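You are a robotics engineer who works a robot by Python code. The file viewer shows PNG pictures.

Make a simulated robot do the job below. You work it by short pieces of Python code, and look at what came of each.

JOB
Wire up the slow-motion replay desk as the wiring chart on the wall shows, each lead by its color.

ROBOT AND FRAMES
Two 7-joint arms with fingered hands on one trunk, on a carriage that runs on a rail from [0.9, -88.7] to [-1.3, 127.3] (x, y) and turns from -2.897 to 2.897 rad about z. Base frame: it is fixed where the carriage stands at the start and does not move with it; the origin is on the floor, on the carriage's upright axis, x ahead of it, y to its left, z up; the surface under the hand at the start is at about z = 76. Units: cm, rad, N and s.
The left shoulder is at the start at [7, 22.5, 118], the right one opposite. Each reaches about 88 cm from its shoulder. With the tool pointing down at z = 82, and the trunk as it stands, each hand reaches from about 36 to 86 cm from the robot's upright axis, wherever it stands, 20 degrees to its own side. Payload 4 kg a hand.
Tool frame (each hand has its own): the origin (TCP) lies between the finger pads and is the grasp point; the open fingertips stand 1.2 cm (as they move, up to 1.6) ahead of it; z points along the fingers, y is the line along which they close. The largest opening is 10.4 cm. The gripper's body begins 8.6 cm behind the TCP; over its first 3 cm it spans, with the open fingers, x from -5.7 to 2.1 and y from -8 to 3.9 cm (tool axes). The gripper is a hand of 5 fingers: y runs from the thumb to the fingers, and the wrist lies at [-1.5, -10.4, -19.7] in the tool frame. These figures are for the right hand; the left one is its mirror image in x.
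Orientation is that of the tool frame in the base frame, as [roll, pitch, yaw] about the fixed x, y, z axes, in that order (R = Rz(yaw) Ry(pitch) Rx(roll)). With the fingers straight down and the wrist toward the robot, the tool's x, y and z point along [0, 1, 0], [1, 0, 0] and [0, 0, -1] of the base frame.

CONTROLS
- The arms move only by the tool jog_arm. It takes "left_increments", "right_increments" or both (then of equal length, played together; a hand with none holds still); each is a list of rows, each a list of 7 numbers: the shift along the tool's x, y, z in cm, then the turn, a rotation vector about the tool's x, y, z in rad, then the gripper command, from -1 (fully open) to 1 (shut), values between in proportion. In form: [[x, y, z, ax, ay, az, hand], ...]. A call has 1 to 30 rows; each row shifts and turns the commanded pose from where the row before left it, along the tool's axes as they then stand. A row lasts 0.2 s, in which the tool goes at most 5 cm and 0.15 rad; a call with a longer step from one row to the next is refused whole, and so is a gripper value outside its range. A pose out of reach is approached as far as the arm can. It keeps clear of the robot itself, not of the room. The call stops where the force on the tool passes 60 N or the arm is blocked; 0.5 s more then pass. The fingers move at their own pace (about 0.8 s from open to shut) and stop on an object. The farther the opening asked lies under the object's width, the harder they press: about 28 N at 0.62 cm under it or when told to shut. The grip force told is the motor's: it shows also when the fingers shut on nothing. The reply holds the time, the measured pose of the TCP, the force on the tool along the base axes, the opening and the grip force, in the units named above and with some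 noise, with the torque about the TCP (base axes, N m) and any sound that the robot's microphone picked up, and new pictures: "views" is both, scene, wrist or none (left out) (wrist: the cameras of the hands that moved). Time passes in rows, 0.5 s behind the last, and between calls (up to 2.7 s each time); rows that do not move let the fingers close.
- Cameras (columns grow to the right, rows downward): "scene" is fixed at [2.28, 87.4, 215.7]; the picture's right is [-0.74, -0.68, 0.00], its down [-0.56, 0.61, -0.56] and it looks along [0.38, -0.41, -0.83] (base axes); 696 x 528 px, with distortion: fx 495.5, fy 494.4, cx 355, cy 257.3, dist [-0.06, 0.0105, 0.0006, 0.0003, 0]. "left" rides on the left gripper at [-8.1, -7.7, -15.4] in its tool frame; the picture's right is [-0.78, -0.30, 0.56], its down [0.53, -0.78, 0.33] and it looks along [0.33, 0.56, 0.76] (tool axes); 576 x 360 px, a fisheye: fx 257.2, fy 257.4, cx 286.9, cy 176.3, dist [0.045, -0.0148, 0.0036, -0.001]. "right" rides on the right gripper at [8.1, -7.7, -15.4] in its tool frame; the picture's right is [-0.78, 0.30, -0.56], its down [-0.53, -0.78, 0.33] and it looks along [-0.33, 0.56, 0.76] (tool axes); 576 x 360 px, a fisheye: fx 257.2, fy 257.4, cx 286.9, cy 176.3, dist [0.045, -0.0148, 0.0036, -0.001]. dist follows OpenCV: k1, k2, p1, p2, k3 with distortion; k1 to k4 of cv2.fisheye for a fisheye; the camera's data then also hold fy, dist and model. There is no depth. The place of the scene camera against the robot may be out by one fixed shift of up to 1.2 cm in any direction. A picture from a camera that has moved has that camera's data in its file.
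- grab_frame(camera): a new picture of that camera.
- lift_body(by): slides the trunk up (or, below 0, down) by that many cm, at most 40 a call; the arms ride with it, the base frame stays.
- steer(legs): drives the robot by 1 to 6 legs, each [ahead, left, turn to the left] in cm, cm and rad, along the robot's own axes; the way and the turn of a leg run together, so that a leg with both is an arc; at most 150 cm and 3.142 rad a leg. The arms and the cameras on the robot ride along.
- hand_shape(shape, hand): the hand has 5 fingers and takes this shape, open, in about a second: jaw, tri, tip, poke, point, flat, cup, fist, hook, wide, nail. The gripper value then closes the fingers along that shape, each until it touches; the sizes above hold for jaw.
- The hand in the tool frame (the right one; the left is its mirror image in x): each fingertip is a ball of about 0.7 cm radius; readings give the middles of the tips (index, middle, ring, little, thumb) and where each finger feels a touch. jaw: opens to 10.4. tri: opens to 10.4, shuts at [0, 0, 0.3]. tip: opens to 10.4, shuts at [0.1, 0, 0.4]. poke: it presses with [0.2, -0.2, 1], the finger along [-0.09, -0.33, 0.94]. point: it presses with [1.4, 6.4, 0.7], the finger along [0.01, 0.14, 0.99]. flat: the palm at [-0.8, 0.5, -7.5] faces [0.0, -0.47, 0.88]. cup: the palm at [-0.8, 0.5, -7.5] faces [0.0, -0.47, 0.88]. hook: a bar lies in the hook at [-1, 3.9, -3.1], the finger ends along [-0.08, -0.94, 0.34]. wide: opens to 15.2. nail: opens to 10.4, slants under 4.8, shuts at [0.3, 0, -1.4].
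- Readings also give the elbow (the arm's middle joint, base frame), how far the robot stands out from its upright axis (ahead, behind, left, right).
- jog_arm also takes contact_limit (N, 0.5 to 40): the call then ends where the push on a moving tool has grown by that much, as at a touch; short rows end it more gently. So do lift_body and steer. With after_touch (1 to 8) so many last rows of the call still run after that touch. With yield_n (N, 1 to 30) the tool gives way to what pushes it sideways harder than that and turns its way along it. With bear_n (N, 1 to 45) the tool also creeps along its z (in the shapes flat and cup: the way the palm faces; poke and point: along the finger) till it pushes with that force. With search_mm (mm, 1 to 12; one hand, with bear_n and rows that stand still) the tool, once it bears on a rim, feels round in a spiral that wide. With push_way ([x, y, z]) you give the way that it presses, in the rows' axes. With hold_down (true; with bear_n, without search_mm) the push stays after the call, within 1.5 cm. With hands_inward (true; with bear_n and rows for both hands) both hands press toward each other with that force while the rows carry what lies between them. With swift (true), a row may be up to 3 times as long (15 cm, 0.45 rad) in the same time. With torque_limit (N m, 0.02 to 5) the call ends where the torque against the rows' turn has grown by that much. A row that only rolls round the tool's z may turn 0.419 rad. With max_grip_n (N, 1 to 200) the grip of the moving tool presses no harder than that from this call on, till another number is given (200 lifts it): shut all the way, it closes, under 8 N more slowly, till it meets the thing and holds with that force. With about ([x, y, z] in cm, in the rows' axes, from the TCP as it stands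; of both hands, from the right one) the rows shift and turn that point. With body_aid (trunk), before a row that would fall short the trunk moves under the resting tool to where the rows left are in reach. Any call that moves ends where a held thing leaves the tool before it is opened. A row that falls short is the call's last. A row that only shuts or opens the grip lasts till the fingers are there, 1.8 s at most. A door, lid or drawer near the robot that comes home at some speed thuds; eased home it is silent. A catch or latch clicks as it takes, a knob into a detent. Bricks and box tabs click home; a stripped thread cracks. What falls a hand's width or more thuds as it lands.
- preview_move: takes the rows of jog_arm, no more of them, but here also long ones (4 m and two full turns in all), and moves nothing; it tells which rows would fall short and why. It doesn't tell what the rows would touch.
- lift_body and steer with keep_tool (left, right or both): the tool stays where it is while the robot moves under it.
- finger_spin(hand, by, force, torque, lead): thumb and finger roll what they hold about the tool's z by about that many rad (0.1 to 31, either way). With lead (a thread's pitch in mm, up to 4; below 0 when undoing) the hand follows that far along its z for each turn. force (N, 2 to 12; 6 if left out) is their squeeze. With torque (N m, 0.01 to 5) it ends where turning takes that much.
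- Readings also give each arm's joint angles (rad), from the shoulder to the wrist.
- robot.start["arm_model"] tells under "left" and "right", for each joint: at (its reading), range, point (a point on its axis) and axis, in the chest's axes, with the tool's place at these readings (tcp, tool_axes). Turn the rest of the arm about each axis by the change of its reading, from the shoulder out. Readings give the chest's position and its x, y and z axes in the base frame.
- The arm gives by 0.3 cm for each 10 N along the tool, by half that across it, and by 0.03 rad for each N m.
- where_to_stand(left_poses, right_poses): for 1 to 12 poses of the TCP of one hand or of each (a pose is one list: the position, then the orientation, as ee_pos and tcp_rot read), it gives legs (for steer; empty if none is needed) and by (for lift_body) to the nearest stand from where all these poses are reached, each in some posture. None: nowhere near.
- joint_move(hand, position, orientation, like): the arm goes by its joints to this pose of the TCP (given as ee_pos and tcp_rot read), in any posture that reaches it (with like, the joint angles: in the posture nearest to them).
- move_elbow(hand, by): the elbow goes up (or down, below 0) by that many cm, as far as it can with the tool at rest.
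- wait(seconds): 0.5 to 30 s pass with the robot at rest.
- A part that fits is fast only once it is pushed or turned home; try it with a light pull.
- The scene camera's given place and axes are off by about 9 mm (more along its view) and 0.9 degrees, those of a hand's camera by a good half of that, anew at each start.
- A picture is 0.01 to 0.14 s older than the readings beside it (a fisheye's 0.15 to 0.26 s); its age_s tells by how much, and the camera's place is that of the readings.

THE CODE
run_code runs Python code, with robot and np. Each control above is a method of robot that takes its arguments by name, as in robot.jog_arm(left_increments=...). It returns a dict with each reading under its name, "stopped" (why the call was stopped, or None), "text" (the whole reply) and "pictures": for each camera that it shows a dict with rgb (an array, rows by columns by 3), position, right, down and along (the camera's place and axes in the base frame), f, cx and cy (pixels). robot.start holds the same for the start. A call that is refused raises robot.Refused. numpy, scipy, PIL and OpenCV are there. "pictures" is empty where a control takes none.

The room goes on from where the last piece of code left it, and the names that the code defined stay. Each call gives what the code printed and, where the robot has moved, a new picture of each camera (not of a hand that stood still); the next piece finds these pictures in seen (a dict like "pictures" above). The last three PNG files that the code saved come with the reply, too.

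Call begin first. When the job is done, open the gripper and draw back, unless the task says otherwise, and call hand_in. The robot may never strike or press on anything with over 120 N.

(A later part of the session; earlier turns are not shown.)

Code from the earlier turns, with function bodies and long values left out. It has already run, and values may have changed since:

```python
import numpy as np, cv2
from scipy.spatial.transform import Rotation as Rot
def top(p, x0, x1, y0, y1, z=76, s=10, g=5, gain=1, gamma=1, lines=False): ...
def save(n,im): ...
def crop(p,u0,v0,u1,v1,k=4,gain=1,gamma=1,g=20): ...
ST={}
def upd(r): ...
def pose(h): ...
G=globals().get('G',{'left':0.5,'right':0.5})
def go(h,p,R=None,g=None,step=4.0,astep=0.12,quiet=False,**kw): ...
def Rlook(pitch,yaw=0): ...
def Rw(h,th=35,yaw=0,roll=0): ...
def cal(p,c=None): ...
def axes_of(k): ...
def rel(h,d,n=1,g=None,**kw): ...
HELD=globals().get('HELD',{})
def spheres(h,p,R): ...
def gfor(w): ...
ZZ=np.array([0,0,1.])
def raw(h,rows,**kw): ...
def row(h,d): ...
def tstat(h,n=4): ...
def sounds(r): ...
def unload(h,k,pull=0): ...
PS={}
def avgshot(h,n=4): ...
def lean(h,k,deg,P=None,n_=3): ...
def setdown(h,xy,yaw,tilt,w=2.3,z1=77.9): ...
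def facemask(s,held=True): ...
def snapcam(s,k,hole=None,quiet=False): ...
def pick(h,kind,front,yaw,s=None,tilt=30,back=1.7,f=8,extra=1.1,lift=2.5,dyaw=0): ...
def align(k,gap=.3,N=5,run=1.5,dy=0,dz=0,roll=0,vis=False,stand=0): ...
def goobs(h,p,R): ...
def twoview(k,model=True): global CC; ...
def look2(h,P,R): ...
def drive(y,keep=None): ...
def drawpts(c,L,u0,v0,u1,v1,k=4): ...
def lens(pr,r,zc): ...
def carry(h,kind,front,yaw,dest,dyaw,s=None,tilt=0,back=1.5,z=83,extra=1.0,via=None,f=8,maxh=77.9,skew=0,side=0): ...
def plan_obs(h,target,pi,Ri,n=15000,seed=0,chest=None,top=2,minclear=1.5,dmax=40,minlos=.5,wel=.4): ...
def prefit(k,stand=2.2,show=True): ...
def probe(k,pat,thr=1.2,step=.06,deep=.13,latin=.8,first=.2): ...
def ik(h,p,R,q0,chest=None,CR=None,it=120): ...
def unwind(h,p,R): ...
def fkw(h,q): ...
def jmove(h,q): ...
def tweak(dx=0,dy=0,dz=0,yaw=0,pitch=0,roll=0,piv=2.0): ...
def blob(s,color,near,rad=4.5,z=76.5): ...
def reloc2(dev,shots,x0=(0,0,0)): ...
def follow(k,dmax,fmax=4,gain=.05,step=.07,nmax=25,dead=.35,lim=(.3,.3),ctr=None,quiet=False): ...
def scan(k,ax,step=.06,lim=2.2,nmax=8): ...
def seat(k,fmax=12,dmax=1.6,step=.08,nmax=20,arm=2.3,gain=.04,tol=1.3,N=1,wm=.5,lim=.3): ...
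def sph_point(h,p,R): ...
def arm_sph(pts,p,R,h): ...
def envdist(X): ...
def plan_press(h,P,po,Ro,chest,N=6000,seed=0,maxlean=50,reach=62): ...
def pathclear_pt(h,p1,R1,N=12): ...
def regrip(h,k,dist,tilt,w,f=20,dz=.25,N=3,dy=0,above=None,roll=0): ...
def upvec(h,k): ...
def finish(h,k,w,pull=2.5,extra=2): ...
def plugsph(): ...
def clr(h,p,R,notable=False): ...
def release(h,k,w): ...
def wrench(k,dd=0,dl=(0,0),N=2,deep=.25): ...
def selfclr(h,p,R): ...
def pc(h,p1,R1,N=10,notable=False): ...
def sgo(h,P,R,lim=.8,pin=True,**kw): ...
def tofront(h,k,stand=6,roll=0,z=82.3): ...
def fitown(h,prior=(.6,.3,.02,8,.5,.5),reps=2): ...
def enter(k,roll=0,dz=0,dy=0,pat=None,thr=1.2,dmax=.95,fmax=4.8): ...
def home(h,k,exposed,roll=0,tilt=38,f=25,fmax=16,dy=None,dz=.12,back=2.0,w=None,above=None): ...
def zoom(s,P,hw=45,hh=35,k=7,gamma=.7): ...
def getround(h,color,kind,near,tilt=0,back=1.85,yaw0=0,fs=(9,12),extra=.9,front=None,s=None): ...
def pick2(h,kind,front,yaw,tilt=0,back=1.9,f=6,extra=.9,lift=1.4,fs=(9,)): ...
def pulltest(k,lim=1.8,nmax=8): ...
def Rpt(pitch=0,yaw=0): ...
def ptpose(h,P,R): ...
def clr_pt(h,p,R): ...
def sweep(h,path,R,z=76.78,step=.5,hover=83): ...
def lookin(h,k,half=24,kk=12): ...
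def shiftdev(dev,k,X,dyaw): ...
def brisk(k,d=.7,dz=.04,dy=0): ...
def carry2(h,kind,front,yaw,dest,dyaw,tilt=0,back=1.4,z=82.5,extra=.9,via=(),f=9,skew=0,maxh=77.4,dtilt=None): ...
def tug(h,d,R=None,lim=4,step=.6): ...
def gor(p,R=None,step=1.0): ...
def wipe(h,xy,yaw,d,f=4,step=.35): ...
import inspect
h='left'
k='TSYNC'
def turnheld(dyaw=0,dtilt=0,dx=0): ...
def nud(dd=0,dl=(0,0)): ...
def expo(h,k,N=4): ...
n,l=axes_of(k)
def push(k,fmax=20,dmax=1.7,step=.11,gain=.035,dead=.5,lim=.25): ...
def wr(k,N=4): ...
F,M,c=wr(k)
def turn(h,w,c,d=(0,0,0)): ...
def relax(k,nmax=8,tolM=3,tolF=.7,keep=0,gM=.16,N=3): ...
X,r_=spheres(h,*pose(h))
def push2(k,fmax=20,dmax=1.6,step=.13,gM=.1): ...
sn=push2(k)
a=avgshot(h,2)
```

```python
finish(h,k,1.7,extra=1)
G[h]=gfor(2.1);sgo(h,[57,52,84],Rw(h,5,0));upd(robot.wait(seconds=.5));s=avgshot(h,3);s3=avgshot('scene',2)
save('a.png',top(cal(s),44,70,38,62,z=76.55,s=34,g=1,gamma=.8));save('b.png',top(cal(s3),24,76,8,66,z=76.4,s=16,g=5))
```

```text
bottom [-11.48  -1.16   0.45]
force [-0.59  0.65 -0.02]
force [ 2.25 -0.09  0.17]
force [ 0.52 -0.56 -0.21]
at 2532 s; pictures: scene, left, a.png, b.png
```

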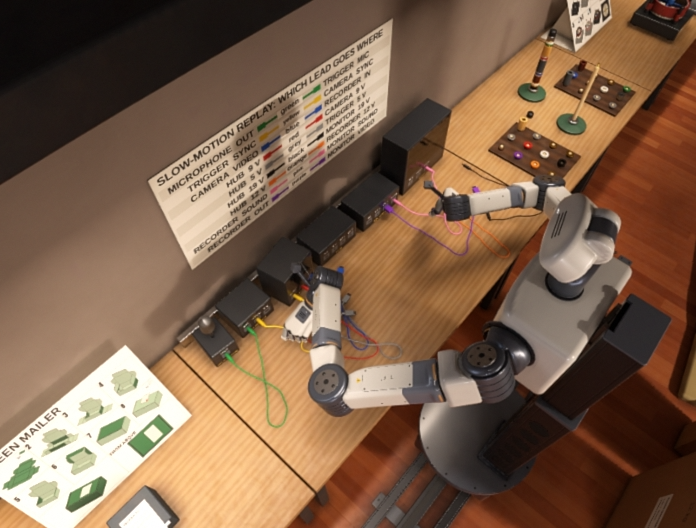

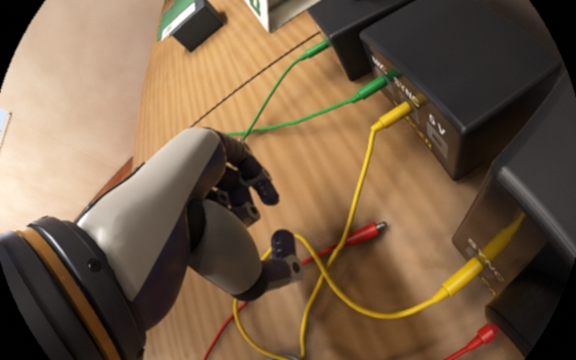

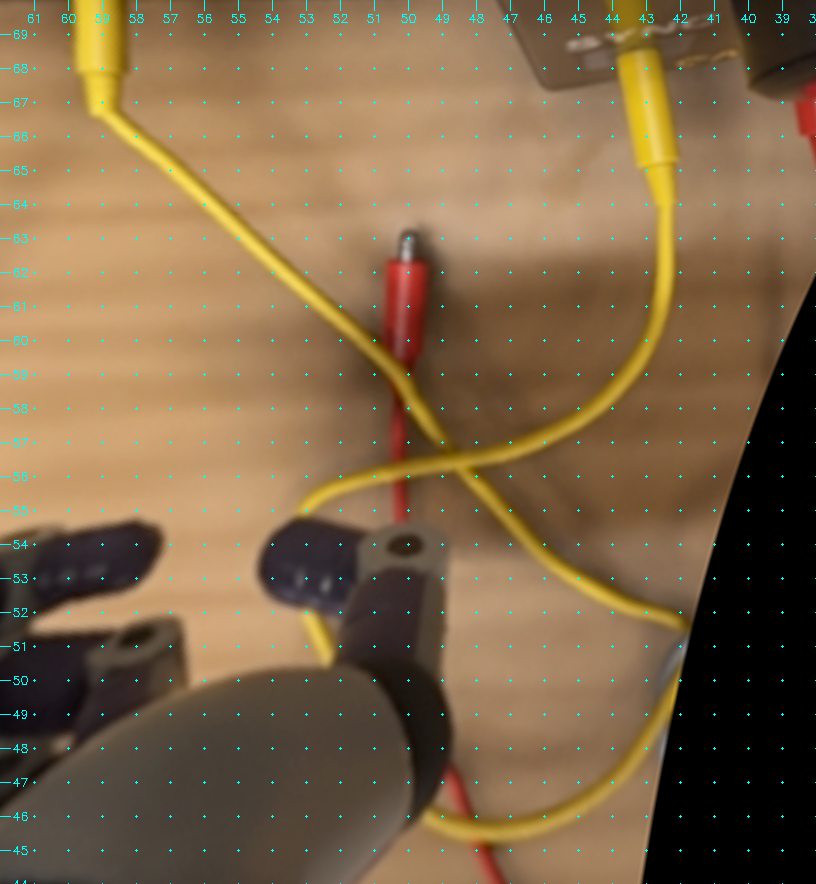

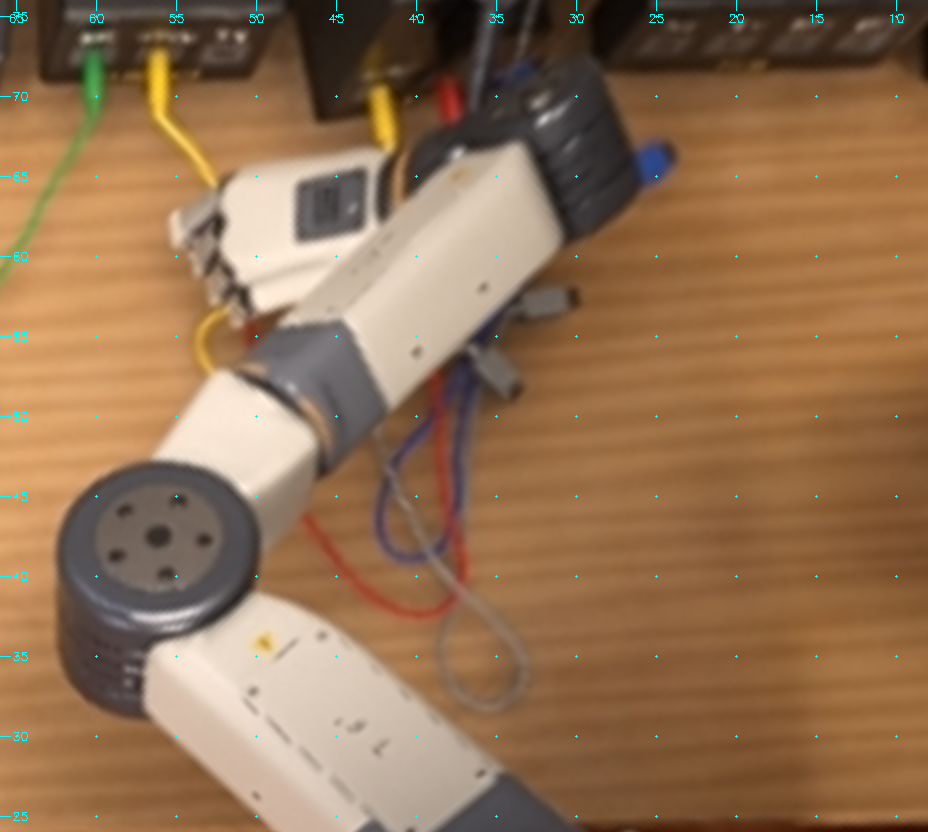

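```python
sgo('left',[43,53,87],Rw('left',15,0));upd(robot.wait(seconds=.5));sl=avgshot('left',3)
save('a.png',top(cal(sl),34,70,28,60,z=76.4,s=28,g=2,gamma=.8))
sgo('left',[46,68,92],Rw('left',15,0));
sgo('right',[46,22,88],Rw('right',15,10));upd(robot.wait(seconds=.5));sr=avgshot('right',3)
save('b.png',top(cal(sr),28,72,20,60,z=76.4,s=24,g=2,gamma=.8))
s3=avgshot('scene',4);save('c.png',top(cal(s3),24,76,8,66,z=76.4,s=16,g=5))
```

```text
left p=[46.18 68.15 90.87] F=[-0.3  0.8  0. ] w=2.09 gf=0.1 err 0.35 cm 0.004 rad
right p=[49.18  7.53 88.31] F=[ 0.2  1.1 -0.7] w=2.22 gf=0.0 | right hand out of reach, approached as far as the arm can: row 5 (row 5: joint 6, 7 at its end (1 is at the shoulder); short by 3.7 cm and 0.017 rad) err 14.80 cm 0.083 rad
at 2537 s; pictures: scene, right, left, a.png, b.png, c.png
```

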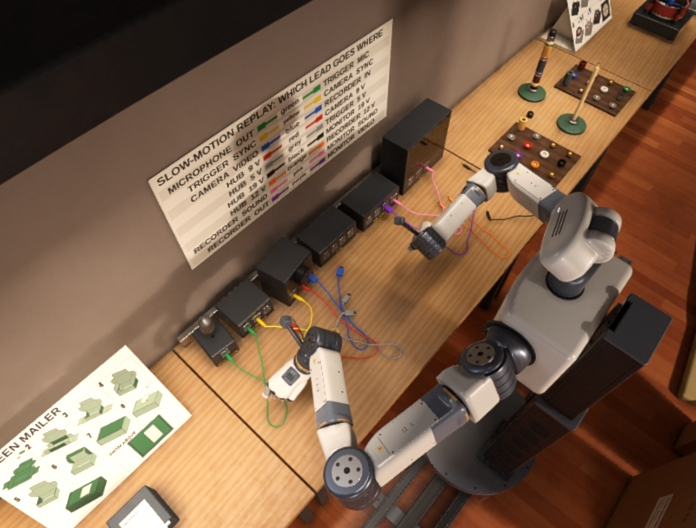

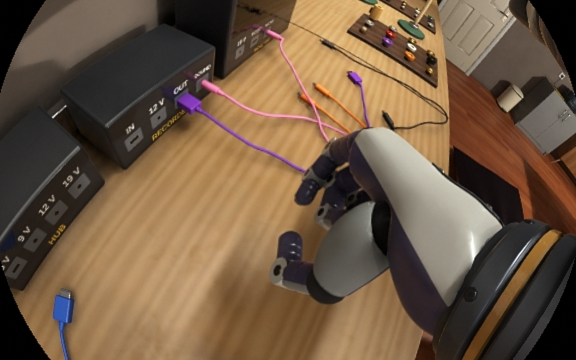

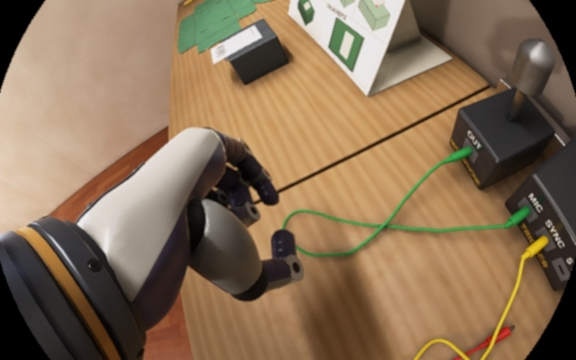

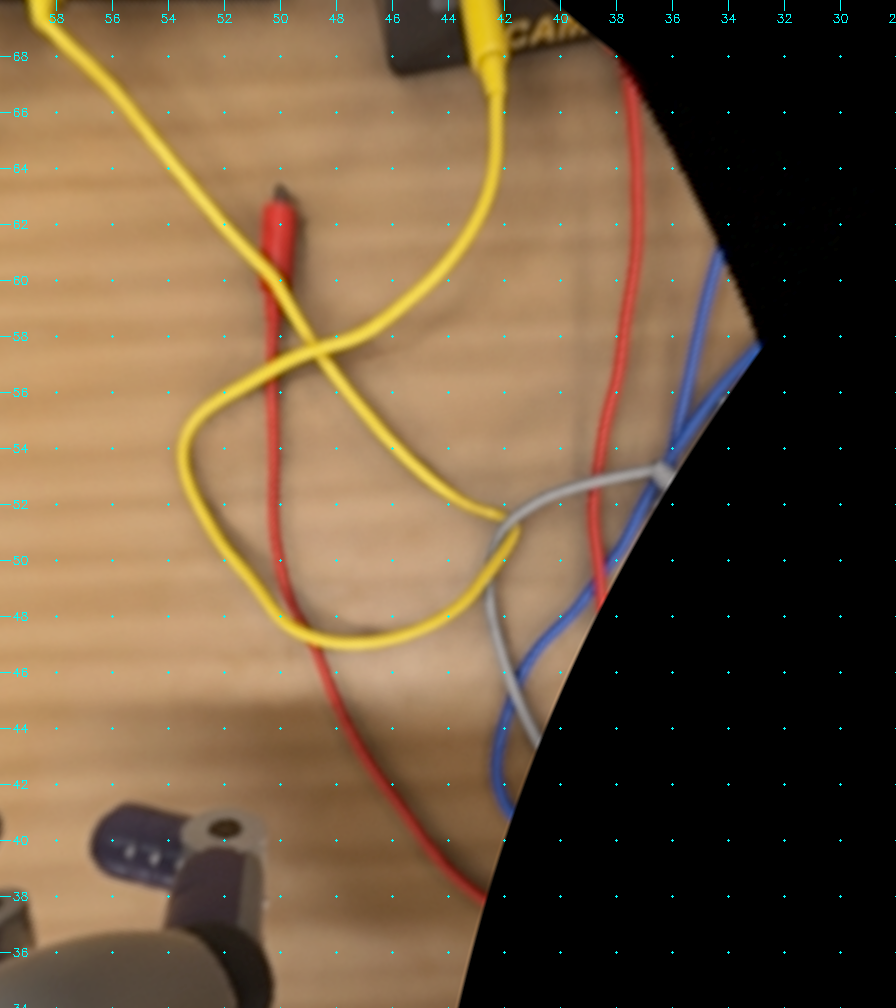

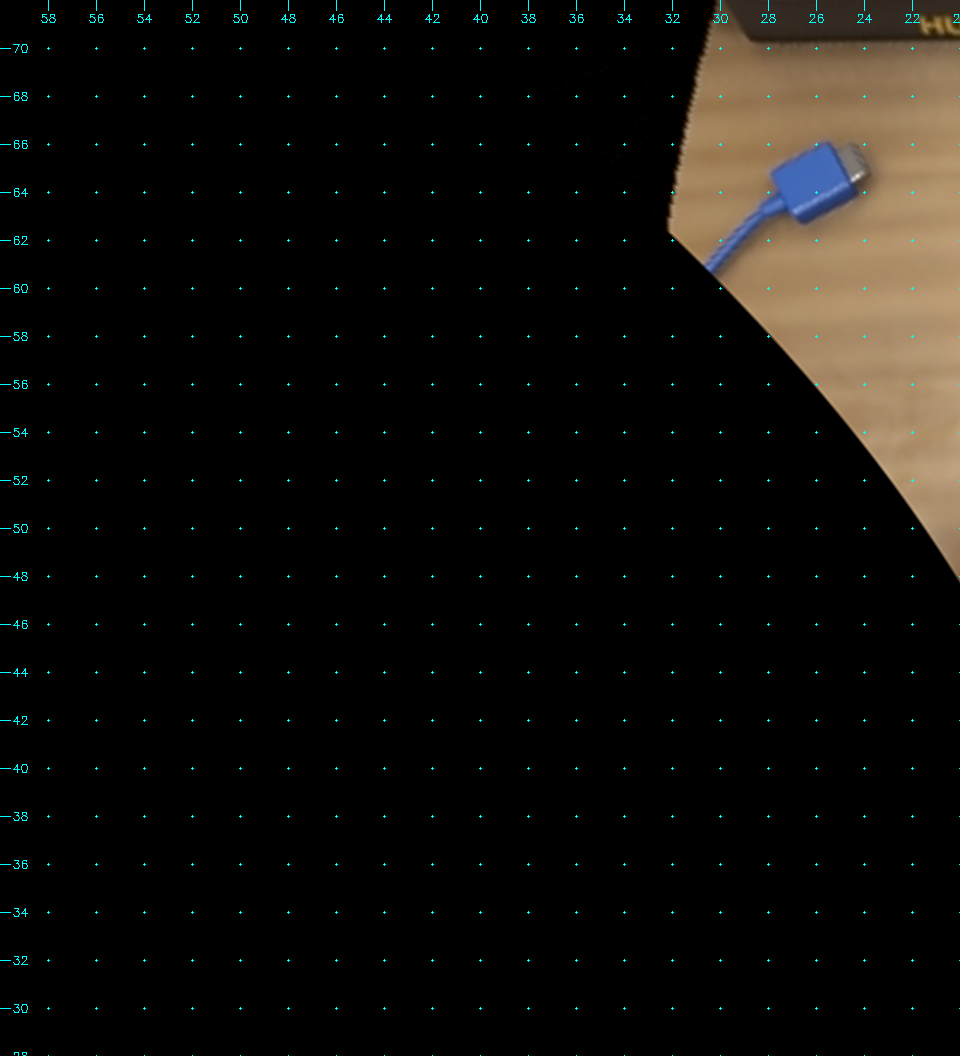

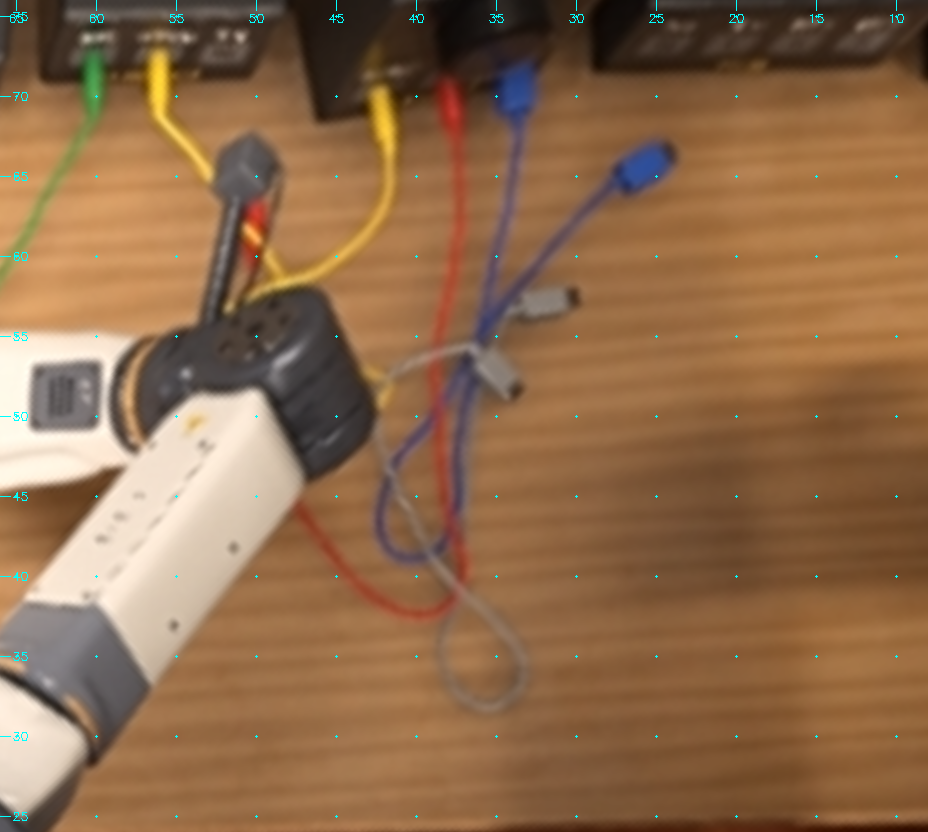

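```python
sgo('right',[50,-5,92],Rw('right',25,10))
sgo('left',[40,45,87],Rw('left',15,0));upd(robot.wait(seconds=.5));sl2=avgshot('left',4)
save('a.png',top(cal(sl2),30,62,26,50,z=76.4,s=32,g=2,gamma=.8))
sgo('left',[38,38,86],Rw('left',15,-5));upd(robot.wait(seconds=.5));sl3=avgshot('left',4)
save('b.png',top(cal(sl3),30,62,24,48,z=76.4,s=32,g=2,gamma=.8))
print(ST['left_joint angles'],ST['right_joint angles'],ST['right_elbow'])
```

```text
[-0.084, -0.108, -0.466, 2.241, -0.941, -2.007, 1.515] [1.395, 0.846, -1.766, 2.157, 0.695, -1.85, 2.871] [30.62, -26.37, 115.15]
at 2545 s; pictures: scene, right, left, a.png, b.png
```

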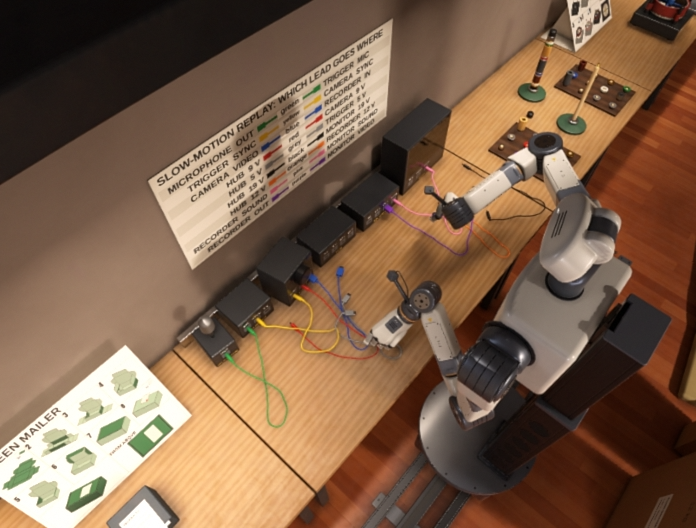

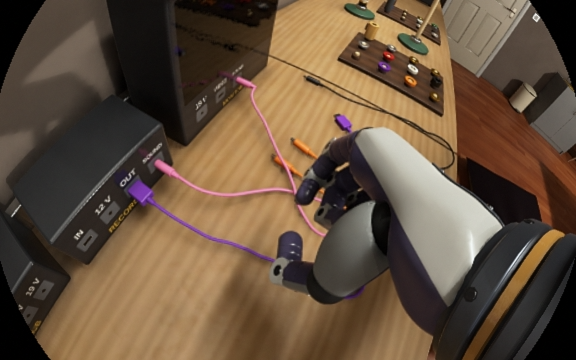

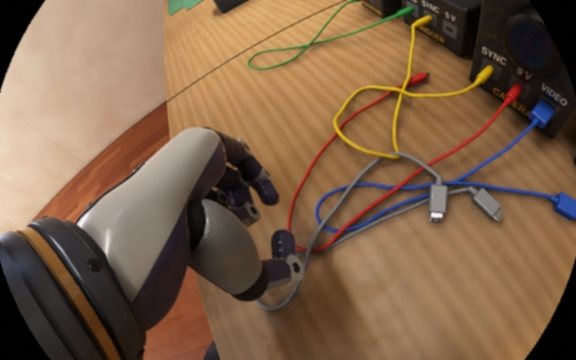

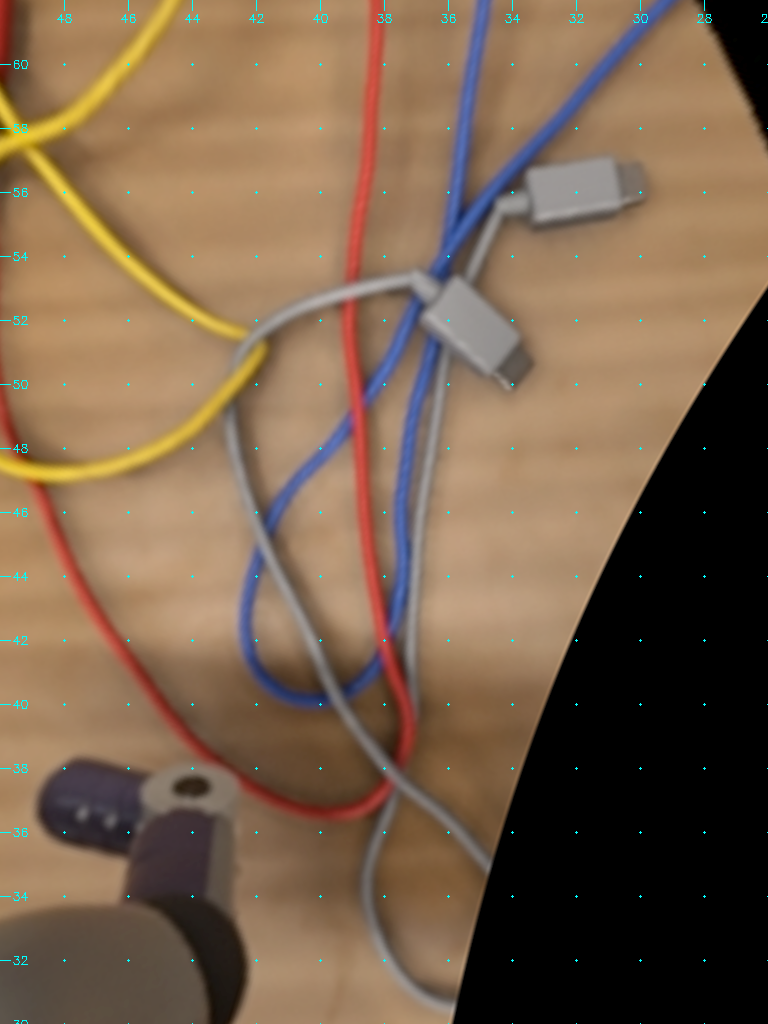

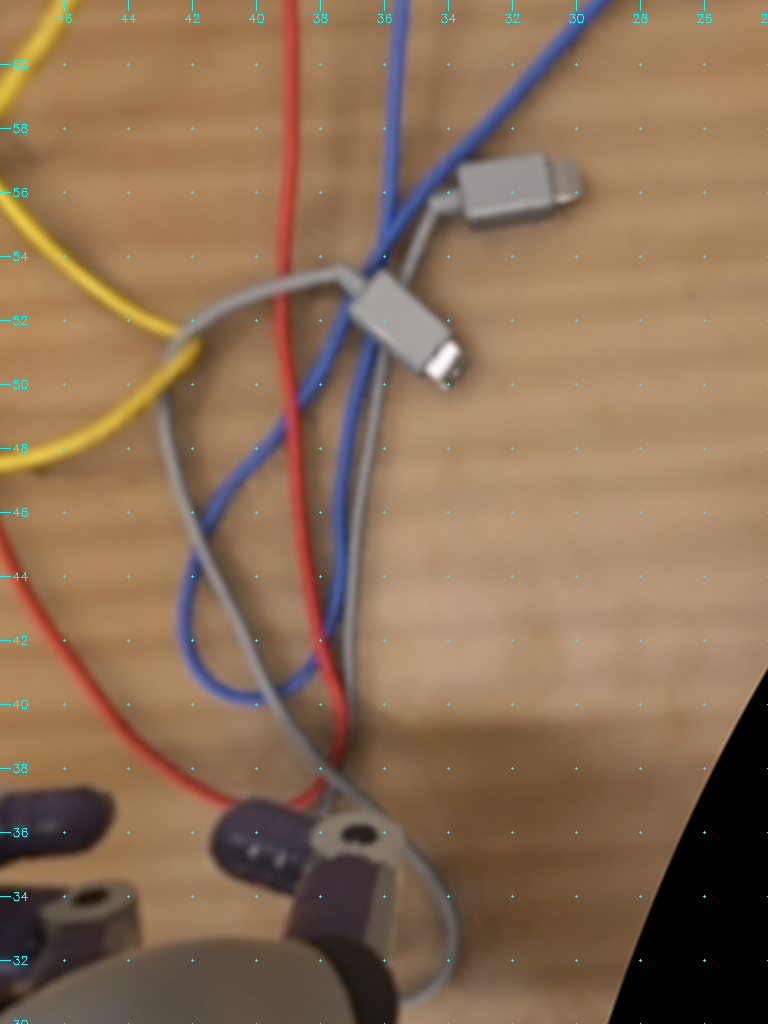

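```python
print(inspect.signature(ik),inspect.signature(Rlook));print(Rpt(5,0),Rpt(5,60))
h='left'
for cy in(20,10,0):
  for yw in(0,30,50,70):
    out=[]
    for P in((42,44.3),(27,43)):
        R=Rpt(5,yw);q,e,ea,m,pts=ik(h,ptpose(h,[*P,76.8],R),R,[.3,.5,-.6,2.0,.2,-1.7,1.2],chest=np.array([-.2,cy,119.6]),it=100);out.append((round(e,1),round(m,2),pts[3].round(0)))
    print(cy,yw,out)
```

```text
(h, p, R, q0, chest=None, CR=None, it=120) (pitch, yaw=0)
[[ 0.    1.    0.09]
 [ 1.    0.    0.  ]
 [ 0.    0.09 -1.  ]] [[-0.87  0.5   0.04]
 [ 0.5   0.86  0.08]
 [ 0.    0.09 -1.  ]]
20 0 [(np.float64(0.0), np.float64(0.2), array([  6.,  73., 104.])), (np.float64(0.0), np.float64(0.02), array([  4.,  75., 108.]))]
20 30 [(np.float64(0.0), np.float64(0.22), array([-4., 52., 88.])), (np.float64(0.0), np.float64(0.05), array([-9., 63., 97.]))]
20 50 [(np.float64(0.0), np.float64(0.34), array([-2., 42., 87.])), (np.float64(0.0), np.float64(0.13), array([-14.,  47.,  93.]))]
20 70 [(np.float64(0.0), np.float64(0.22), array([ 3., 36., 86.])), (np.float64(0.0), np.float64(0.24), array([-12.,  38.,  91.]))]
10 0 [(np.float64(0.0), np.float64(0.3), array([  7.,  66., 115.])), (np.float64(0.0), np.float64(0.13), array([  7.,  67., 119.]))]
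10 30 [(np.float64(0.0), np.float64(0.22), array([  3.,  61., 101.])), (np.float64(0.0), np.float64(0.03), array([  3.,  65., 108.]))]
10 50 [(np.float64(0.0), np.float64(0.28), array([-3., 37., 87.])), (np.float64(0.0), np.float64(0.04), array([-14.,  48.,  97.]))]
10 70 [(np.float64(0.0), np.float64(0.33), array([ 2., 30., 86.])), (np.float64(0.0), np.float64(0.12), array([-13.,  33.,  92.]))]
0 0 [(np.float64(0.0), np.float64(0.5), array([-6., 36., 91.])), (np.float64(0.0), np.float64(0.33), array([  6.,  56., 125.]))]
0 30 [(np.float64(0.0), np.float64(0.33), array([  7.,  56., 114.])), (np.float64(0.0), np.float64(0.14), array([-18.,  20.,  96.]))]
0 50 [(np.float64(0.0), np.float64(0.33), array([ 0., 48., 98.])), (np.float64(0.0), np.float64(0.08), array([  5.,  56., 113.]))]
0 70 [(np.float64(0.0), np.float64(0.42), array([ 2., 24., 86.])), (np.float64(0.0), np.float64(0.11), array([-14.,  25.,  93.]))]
at 2545 s; pictures: none, as the robot has not moved
```

```python
upd(robot.move_elbow(hand='right',by=-12));print(ST['right_joint angles'],ST['right_elbow'])
sgo('left',[44,50,92],Rw('left',15,0))
drive(5,keep='left')
upd(robot.hand_shape(shape='point',hand='left'));G['left']=-1.
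R=Rpt(5,25);p=ptpose('left',[42,44.3,86],R);print(pathclear_pt('left',p,R))
go('left',p,R);print(ST['left_joint angles'],ST['left_elbow'],ST['left_fingertips'],ST['right_ee_pos'],ST['right_elbow'])
```

```text
[0.976, 0.836, -1.281, 2.161, 0.464, -2.007, 2.611] [27.45, -26.5, 106.42]
chest [0.03, 5.09, 119.62] None
(10.262728183218268, 'table', np.float64(1.0))
left p=[35.58 43.   85.52] F=[-0.3  0.6  0.4] w=0.00 gf=0.0 err 0.24 cm 0.005 rad
[-0.426, 0.351, 0.354, 2.461, 0.194, -1.426, 0.436] [-4.58, 39.72, 90.13] [[-1.35, 6.33, 0.04], [0.95, -0.74, -5.68], [2.52, -1.02, -6.34], [3.68, -1.01, -6.66], [-1.78, 3.09, -2.69]] [50.51, -19.84, 90.59] [27.75, -41.28, 106.58]
at 2555 s; pictures: scene, right, left
```

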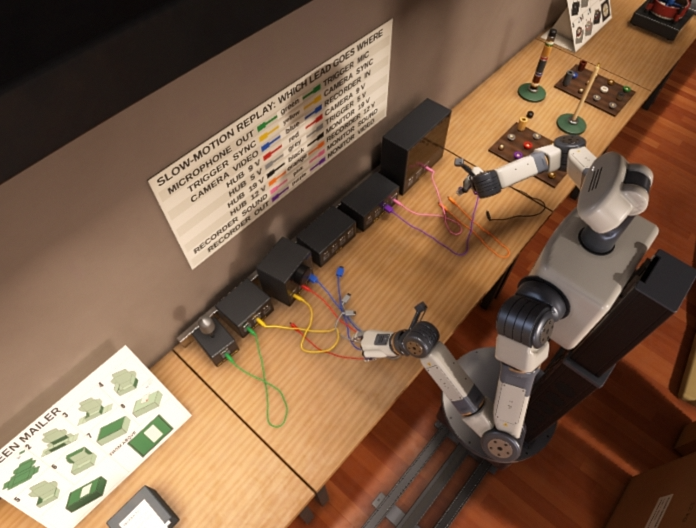

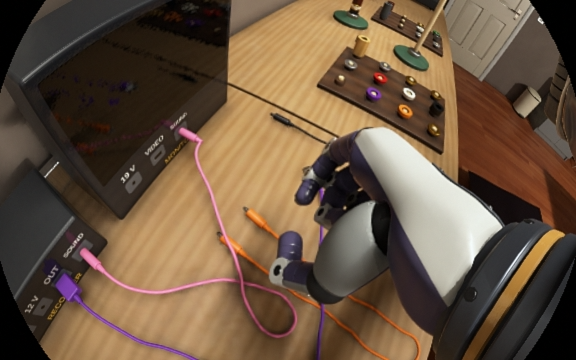

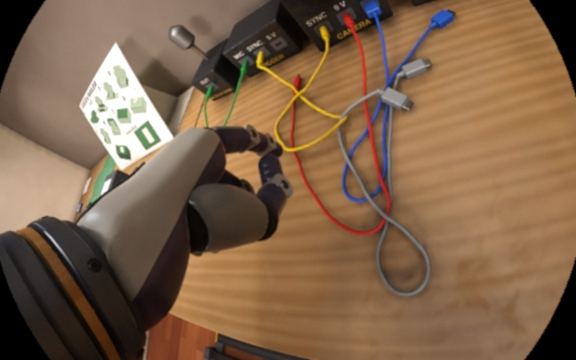

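```python
s=avgshot('left',3);save('a.png',top(cal(s),26,56,30,56,z=76.2,s=28,g=2,gamma=.8))
r=robot.preview_move(left_increments=[row('left',[0,0,-9.2]),row('left',[-7,0,0]),row('left',[-8,0,0])]);print(r['text'][:600])
```

```text
every row is in reach
left fingertips at the last pose, as now bent (base frame): [[26.9, 44.3, 76.7], [19.1, 43.3, 81.8], [18.1, 44.5, 82.4], [17.6, 45.6, 82.8], [23.9, 42.5, 79.1]]
at 2555 s; pictures: scene, a.png
```

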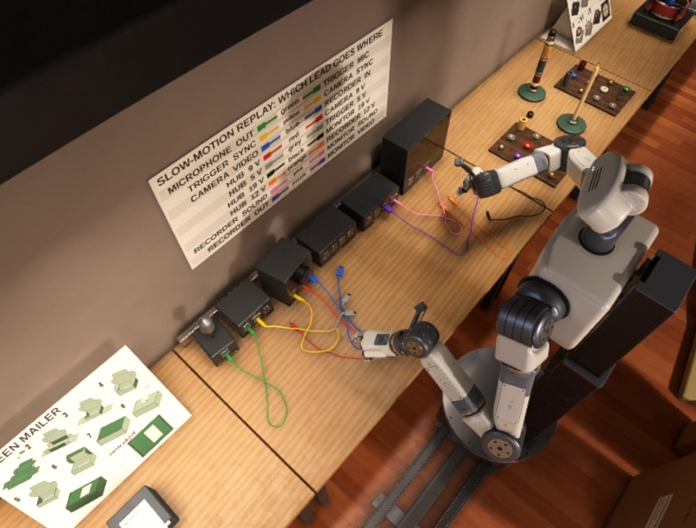

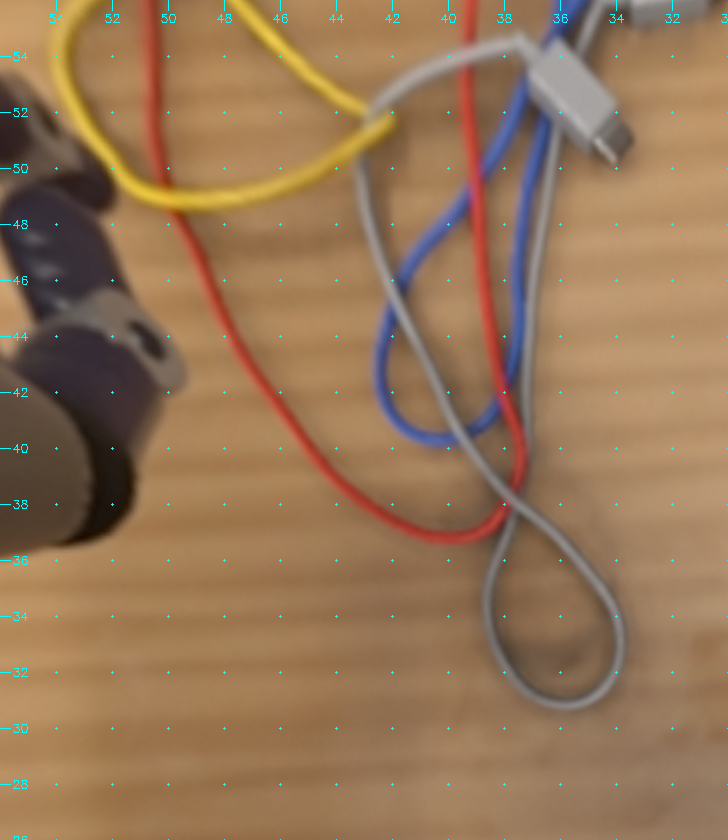

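```python
sweep('left',[(41.8,44.1),(34,44.3),(26.5,44)],Rpt(5,25))
rel('left',[6,0,3],n=3,quiet=True);upd(robot.wait(seconds=.5))
s=avgshot('left',3);save('a.png',top(cal(s),24,66,28,60,z=76.3,s=22,g=2,gamma=.8))
```

```text
landed [41.65 44.16 76.57] True
end [26.17 44.06 76.45]
at 2573 s; pictures: scene, left, a.png
```

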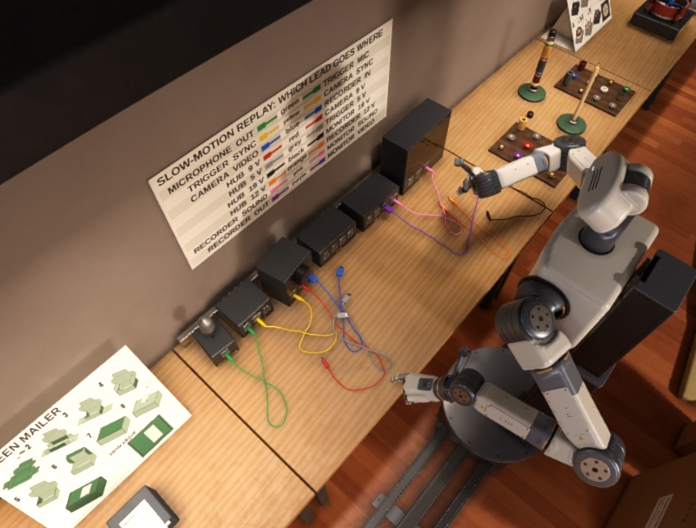

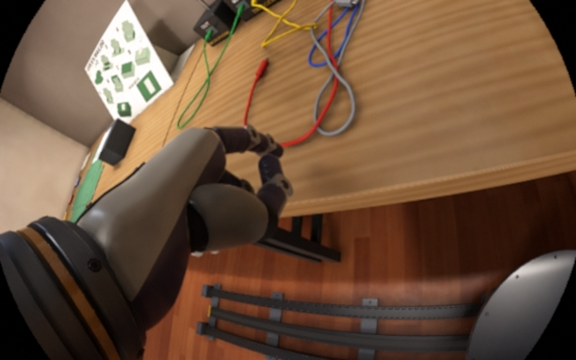

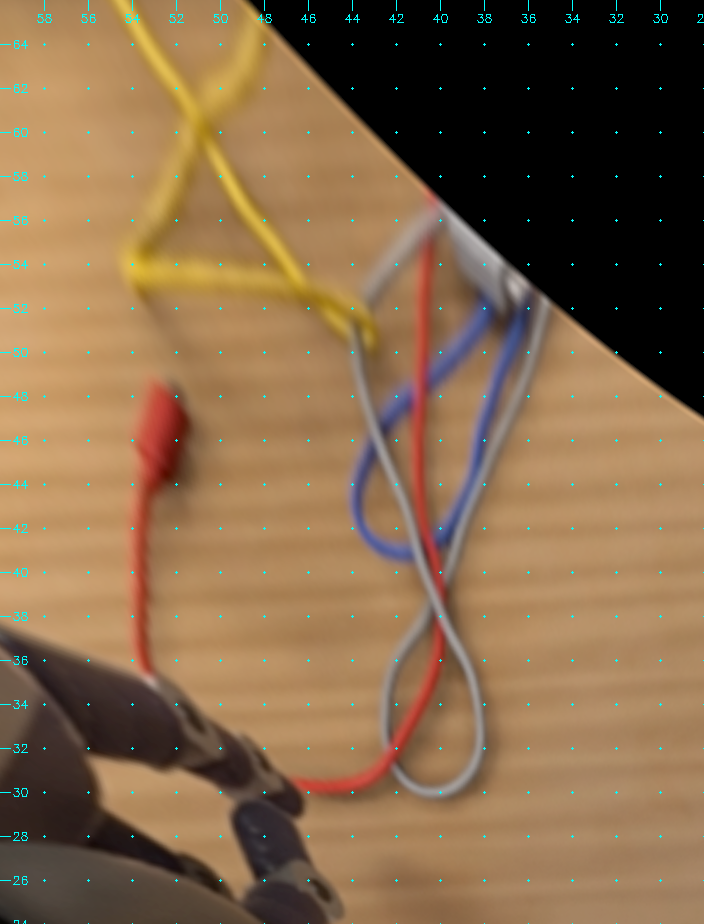

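```python
h='left';print(ST['left_elbow'],ST['left_joint angles'])
rel('left',[14,-3,4],n=5,quiet=True)
upd(robot.hand_shape(shape='nail',hand='left'));G[h]=gfor(2.5)
sgo(h,[49,40,86],Rw(h,10,-25));upd(robot.wait(seconds=.5));s=avgshot(h,4)
save('a.png',top(cal(s),42,68,22,48,z=76.5,s=36,g=1,gamma=.8));print(ST['left_elbow'],ST['left_joint angles'])
```

```text
[-22.54, 35.04, 103.63] [-1.121, 0.201, 0.447, 2.508, 0.173, -0.775, 0.49]
left p=[22.74 42.45 79.75] F=[ 0.8  1.1 -0.1] w=6.34 gf=0.0 | left hand out of reach, approached as far as the arm can: row 1 (row 1: joint 4 at its end (1 is at the shoulder); short by 2.3 cm and 0.052 rad) err 26.82 cm 0.685 rad
[-20.56, 35.13, 101.2] [-1.026, 0.206, 0.426, 2.51, 0.148, -0.869, 0.508]
at 2576 s; pictures: scene, left, a.png
```

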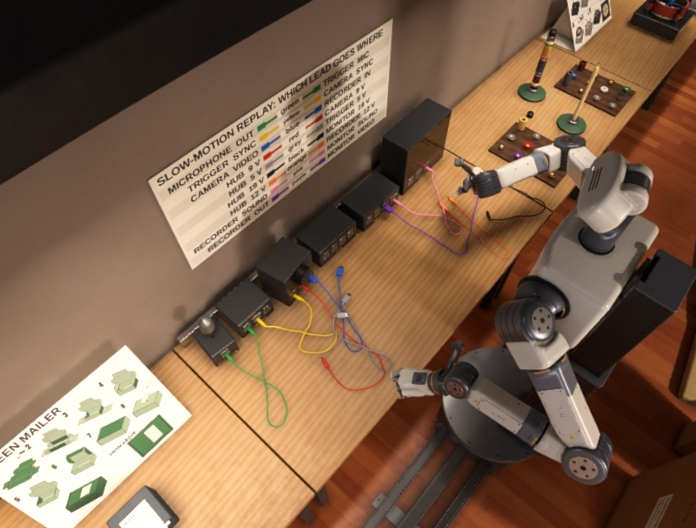

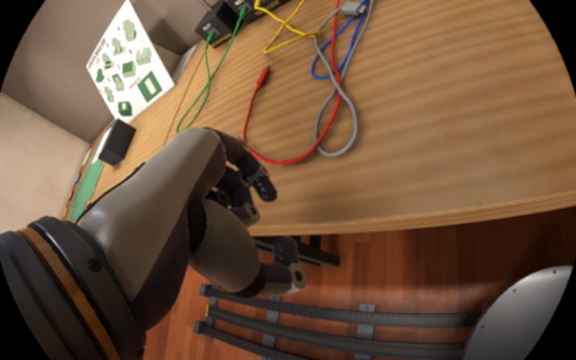

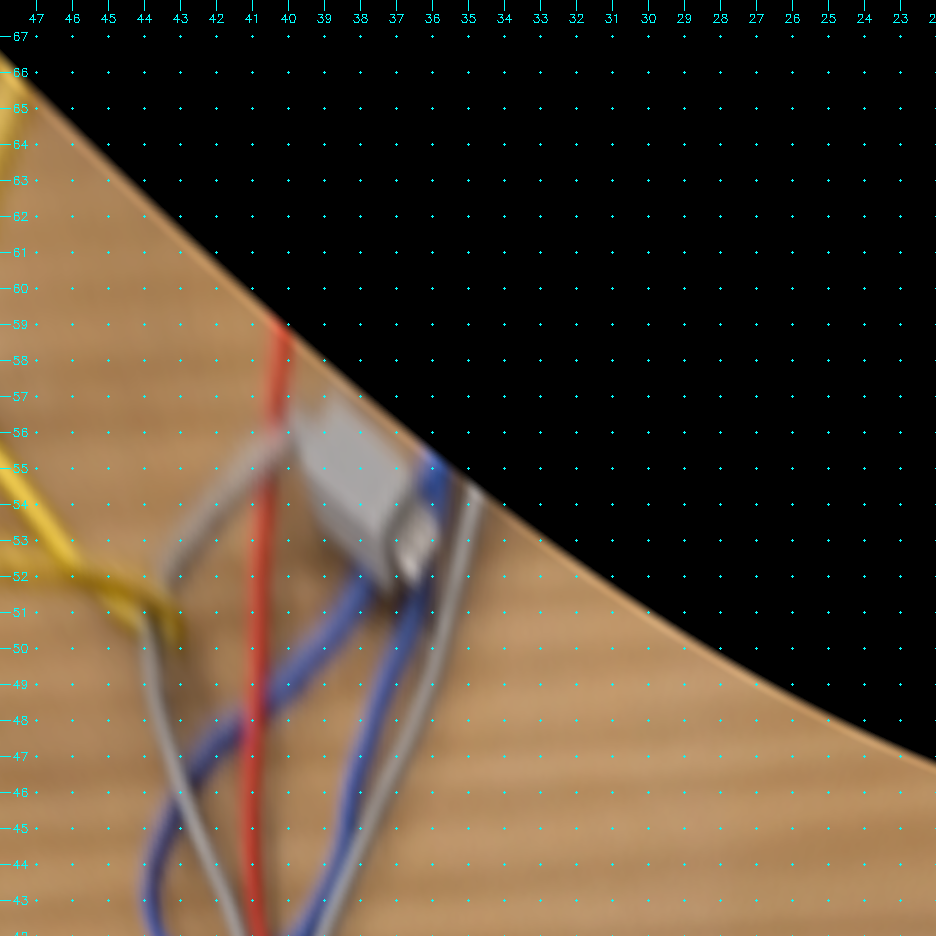

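```python
r=upd(robot.lift_body(by=8));print(r['left_ee_pos'],r['chest position'])
r=rel('left',[8,3,0],n=4);r=rel('left',[14,0,0],n=4);print(ST['left_elbow'],ST['left_joint angles'])
r=upd(robot.lift_body(by=-8,keep_tool='both'));print(r['left_ee_pos'],r['right_ee_pos'],r['chest position'],r['stopped'])
```

```text
[22.68, 42.63, 87.7] [-0.06, 5.11, 127.71]
left p=[30.62 45.69 87.71] F=[ 0.7  0.4 -0.3] w=2.50 gf=0.0
left p=[44.74 45.61 87.77] F=[ 0.2  0.7 -0.7] w=2.50 gf=0.1
[2.48, 43.71, 97.95] [-0.206, 0.476, 0.169, 2.091, 0.157, -1.264, 0.56]
[44.76, 45.62, 87.79] [50.47, -19.82, 98.68] [-0.1, 5.09, 119.87] None
at 2582 s; pictures: scene, right, left
```

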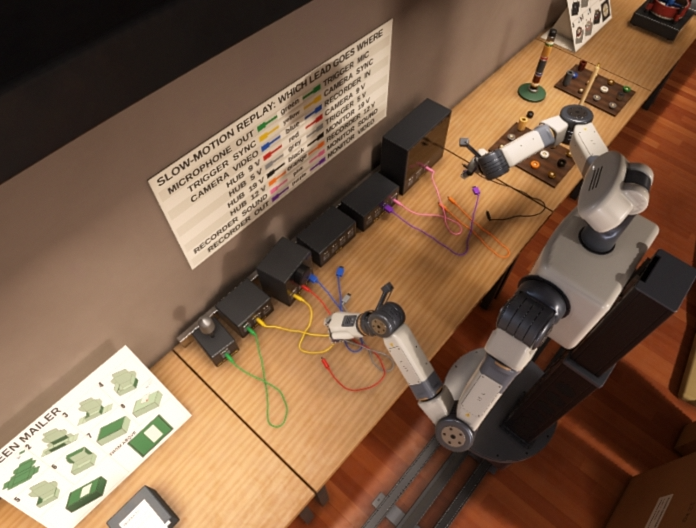

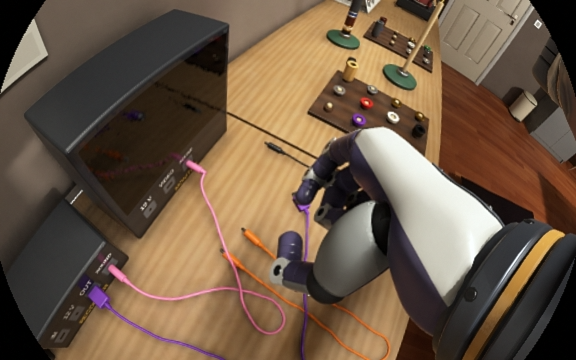

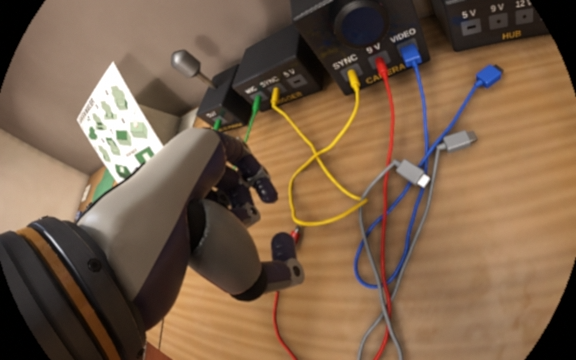

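```python
sA=avgshot(h,3)
sgo(h,[52,41,84],Rw(h,10,-50));upd(robot.wait(seconds=.5));s=avgshot(h,4)
save('a.png',np.hstack([top(cal(x),44,66,24,46,z=76.6,s=28,g=1,gamma=.8) for x in(sA,s)]));print(ST['left_elbow'],ST['left_joint angles'])
save('b.png',crop(s,230,120,480,330,k=4,gamma=.8))
```

```text
[11.95, 39.6, 88.43] [0.108, 0.356, 0.061, 1.958, 0.065, -1.482, 0.77]
at 2585 s; pictures: scene, left, a.png, b.png
```

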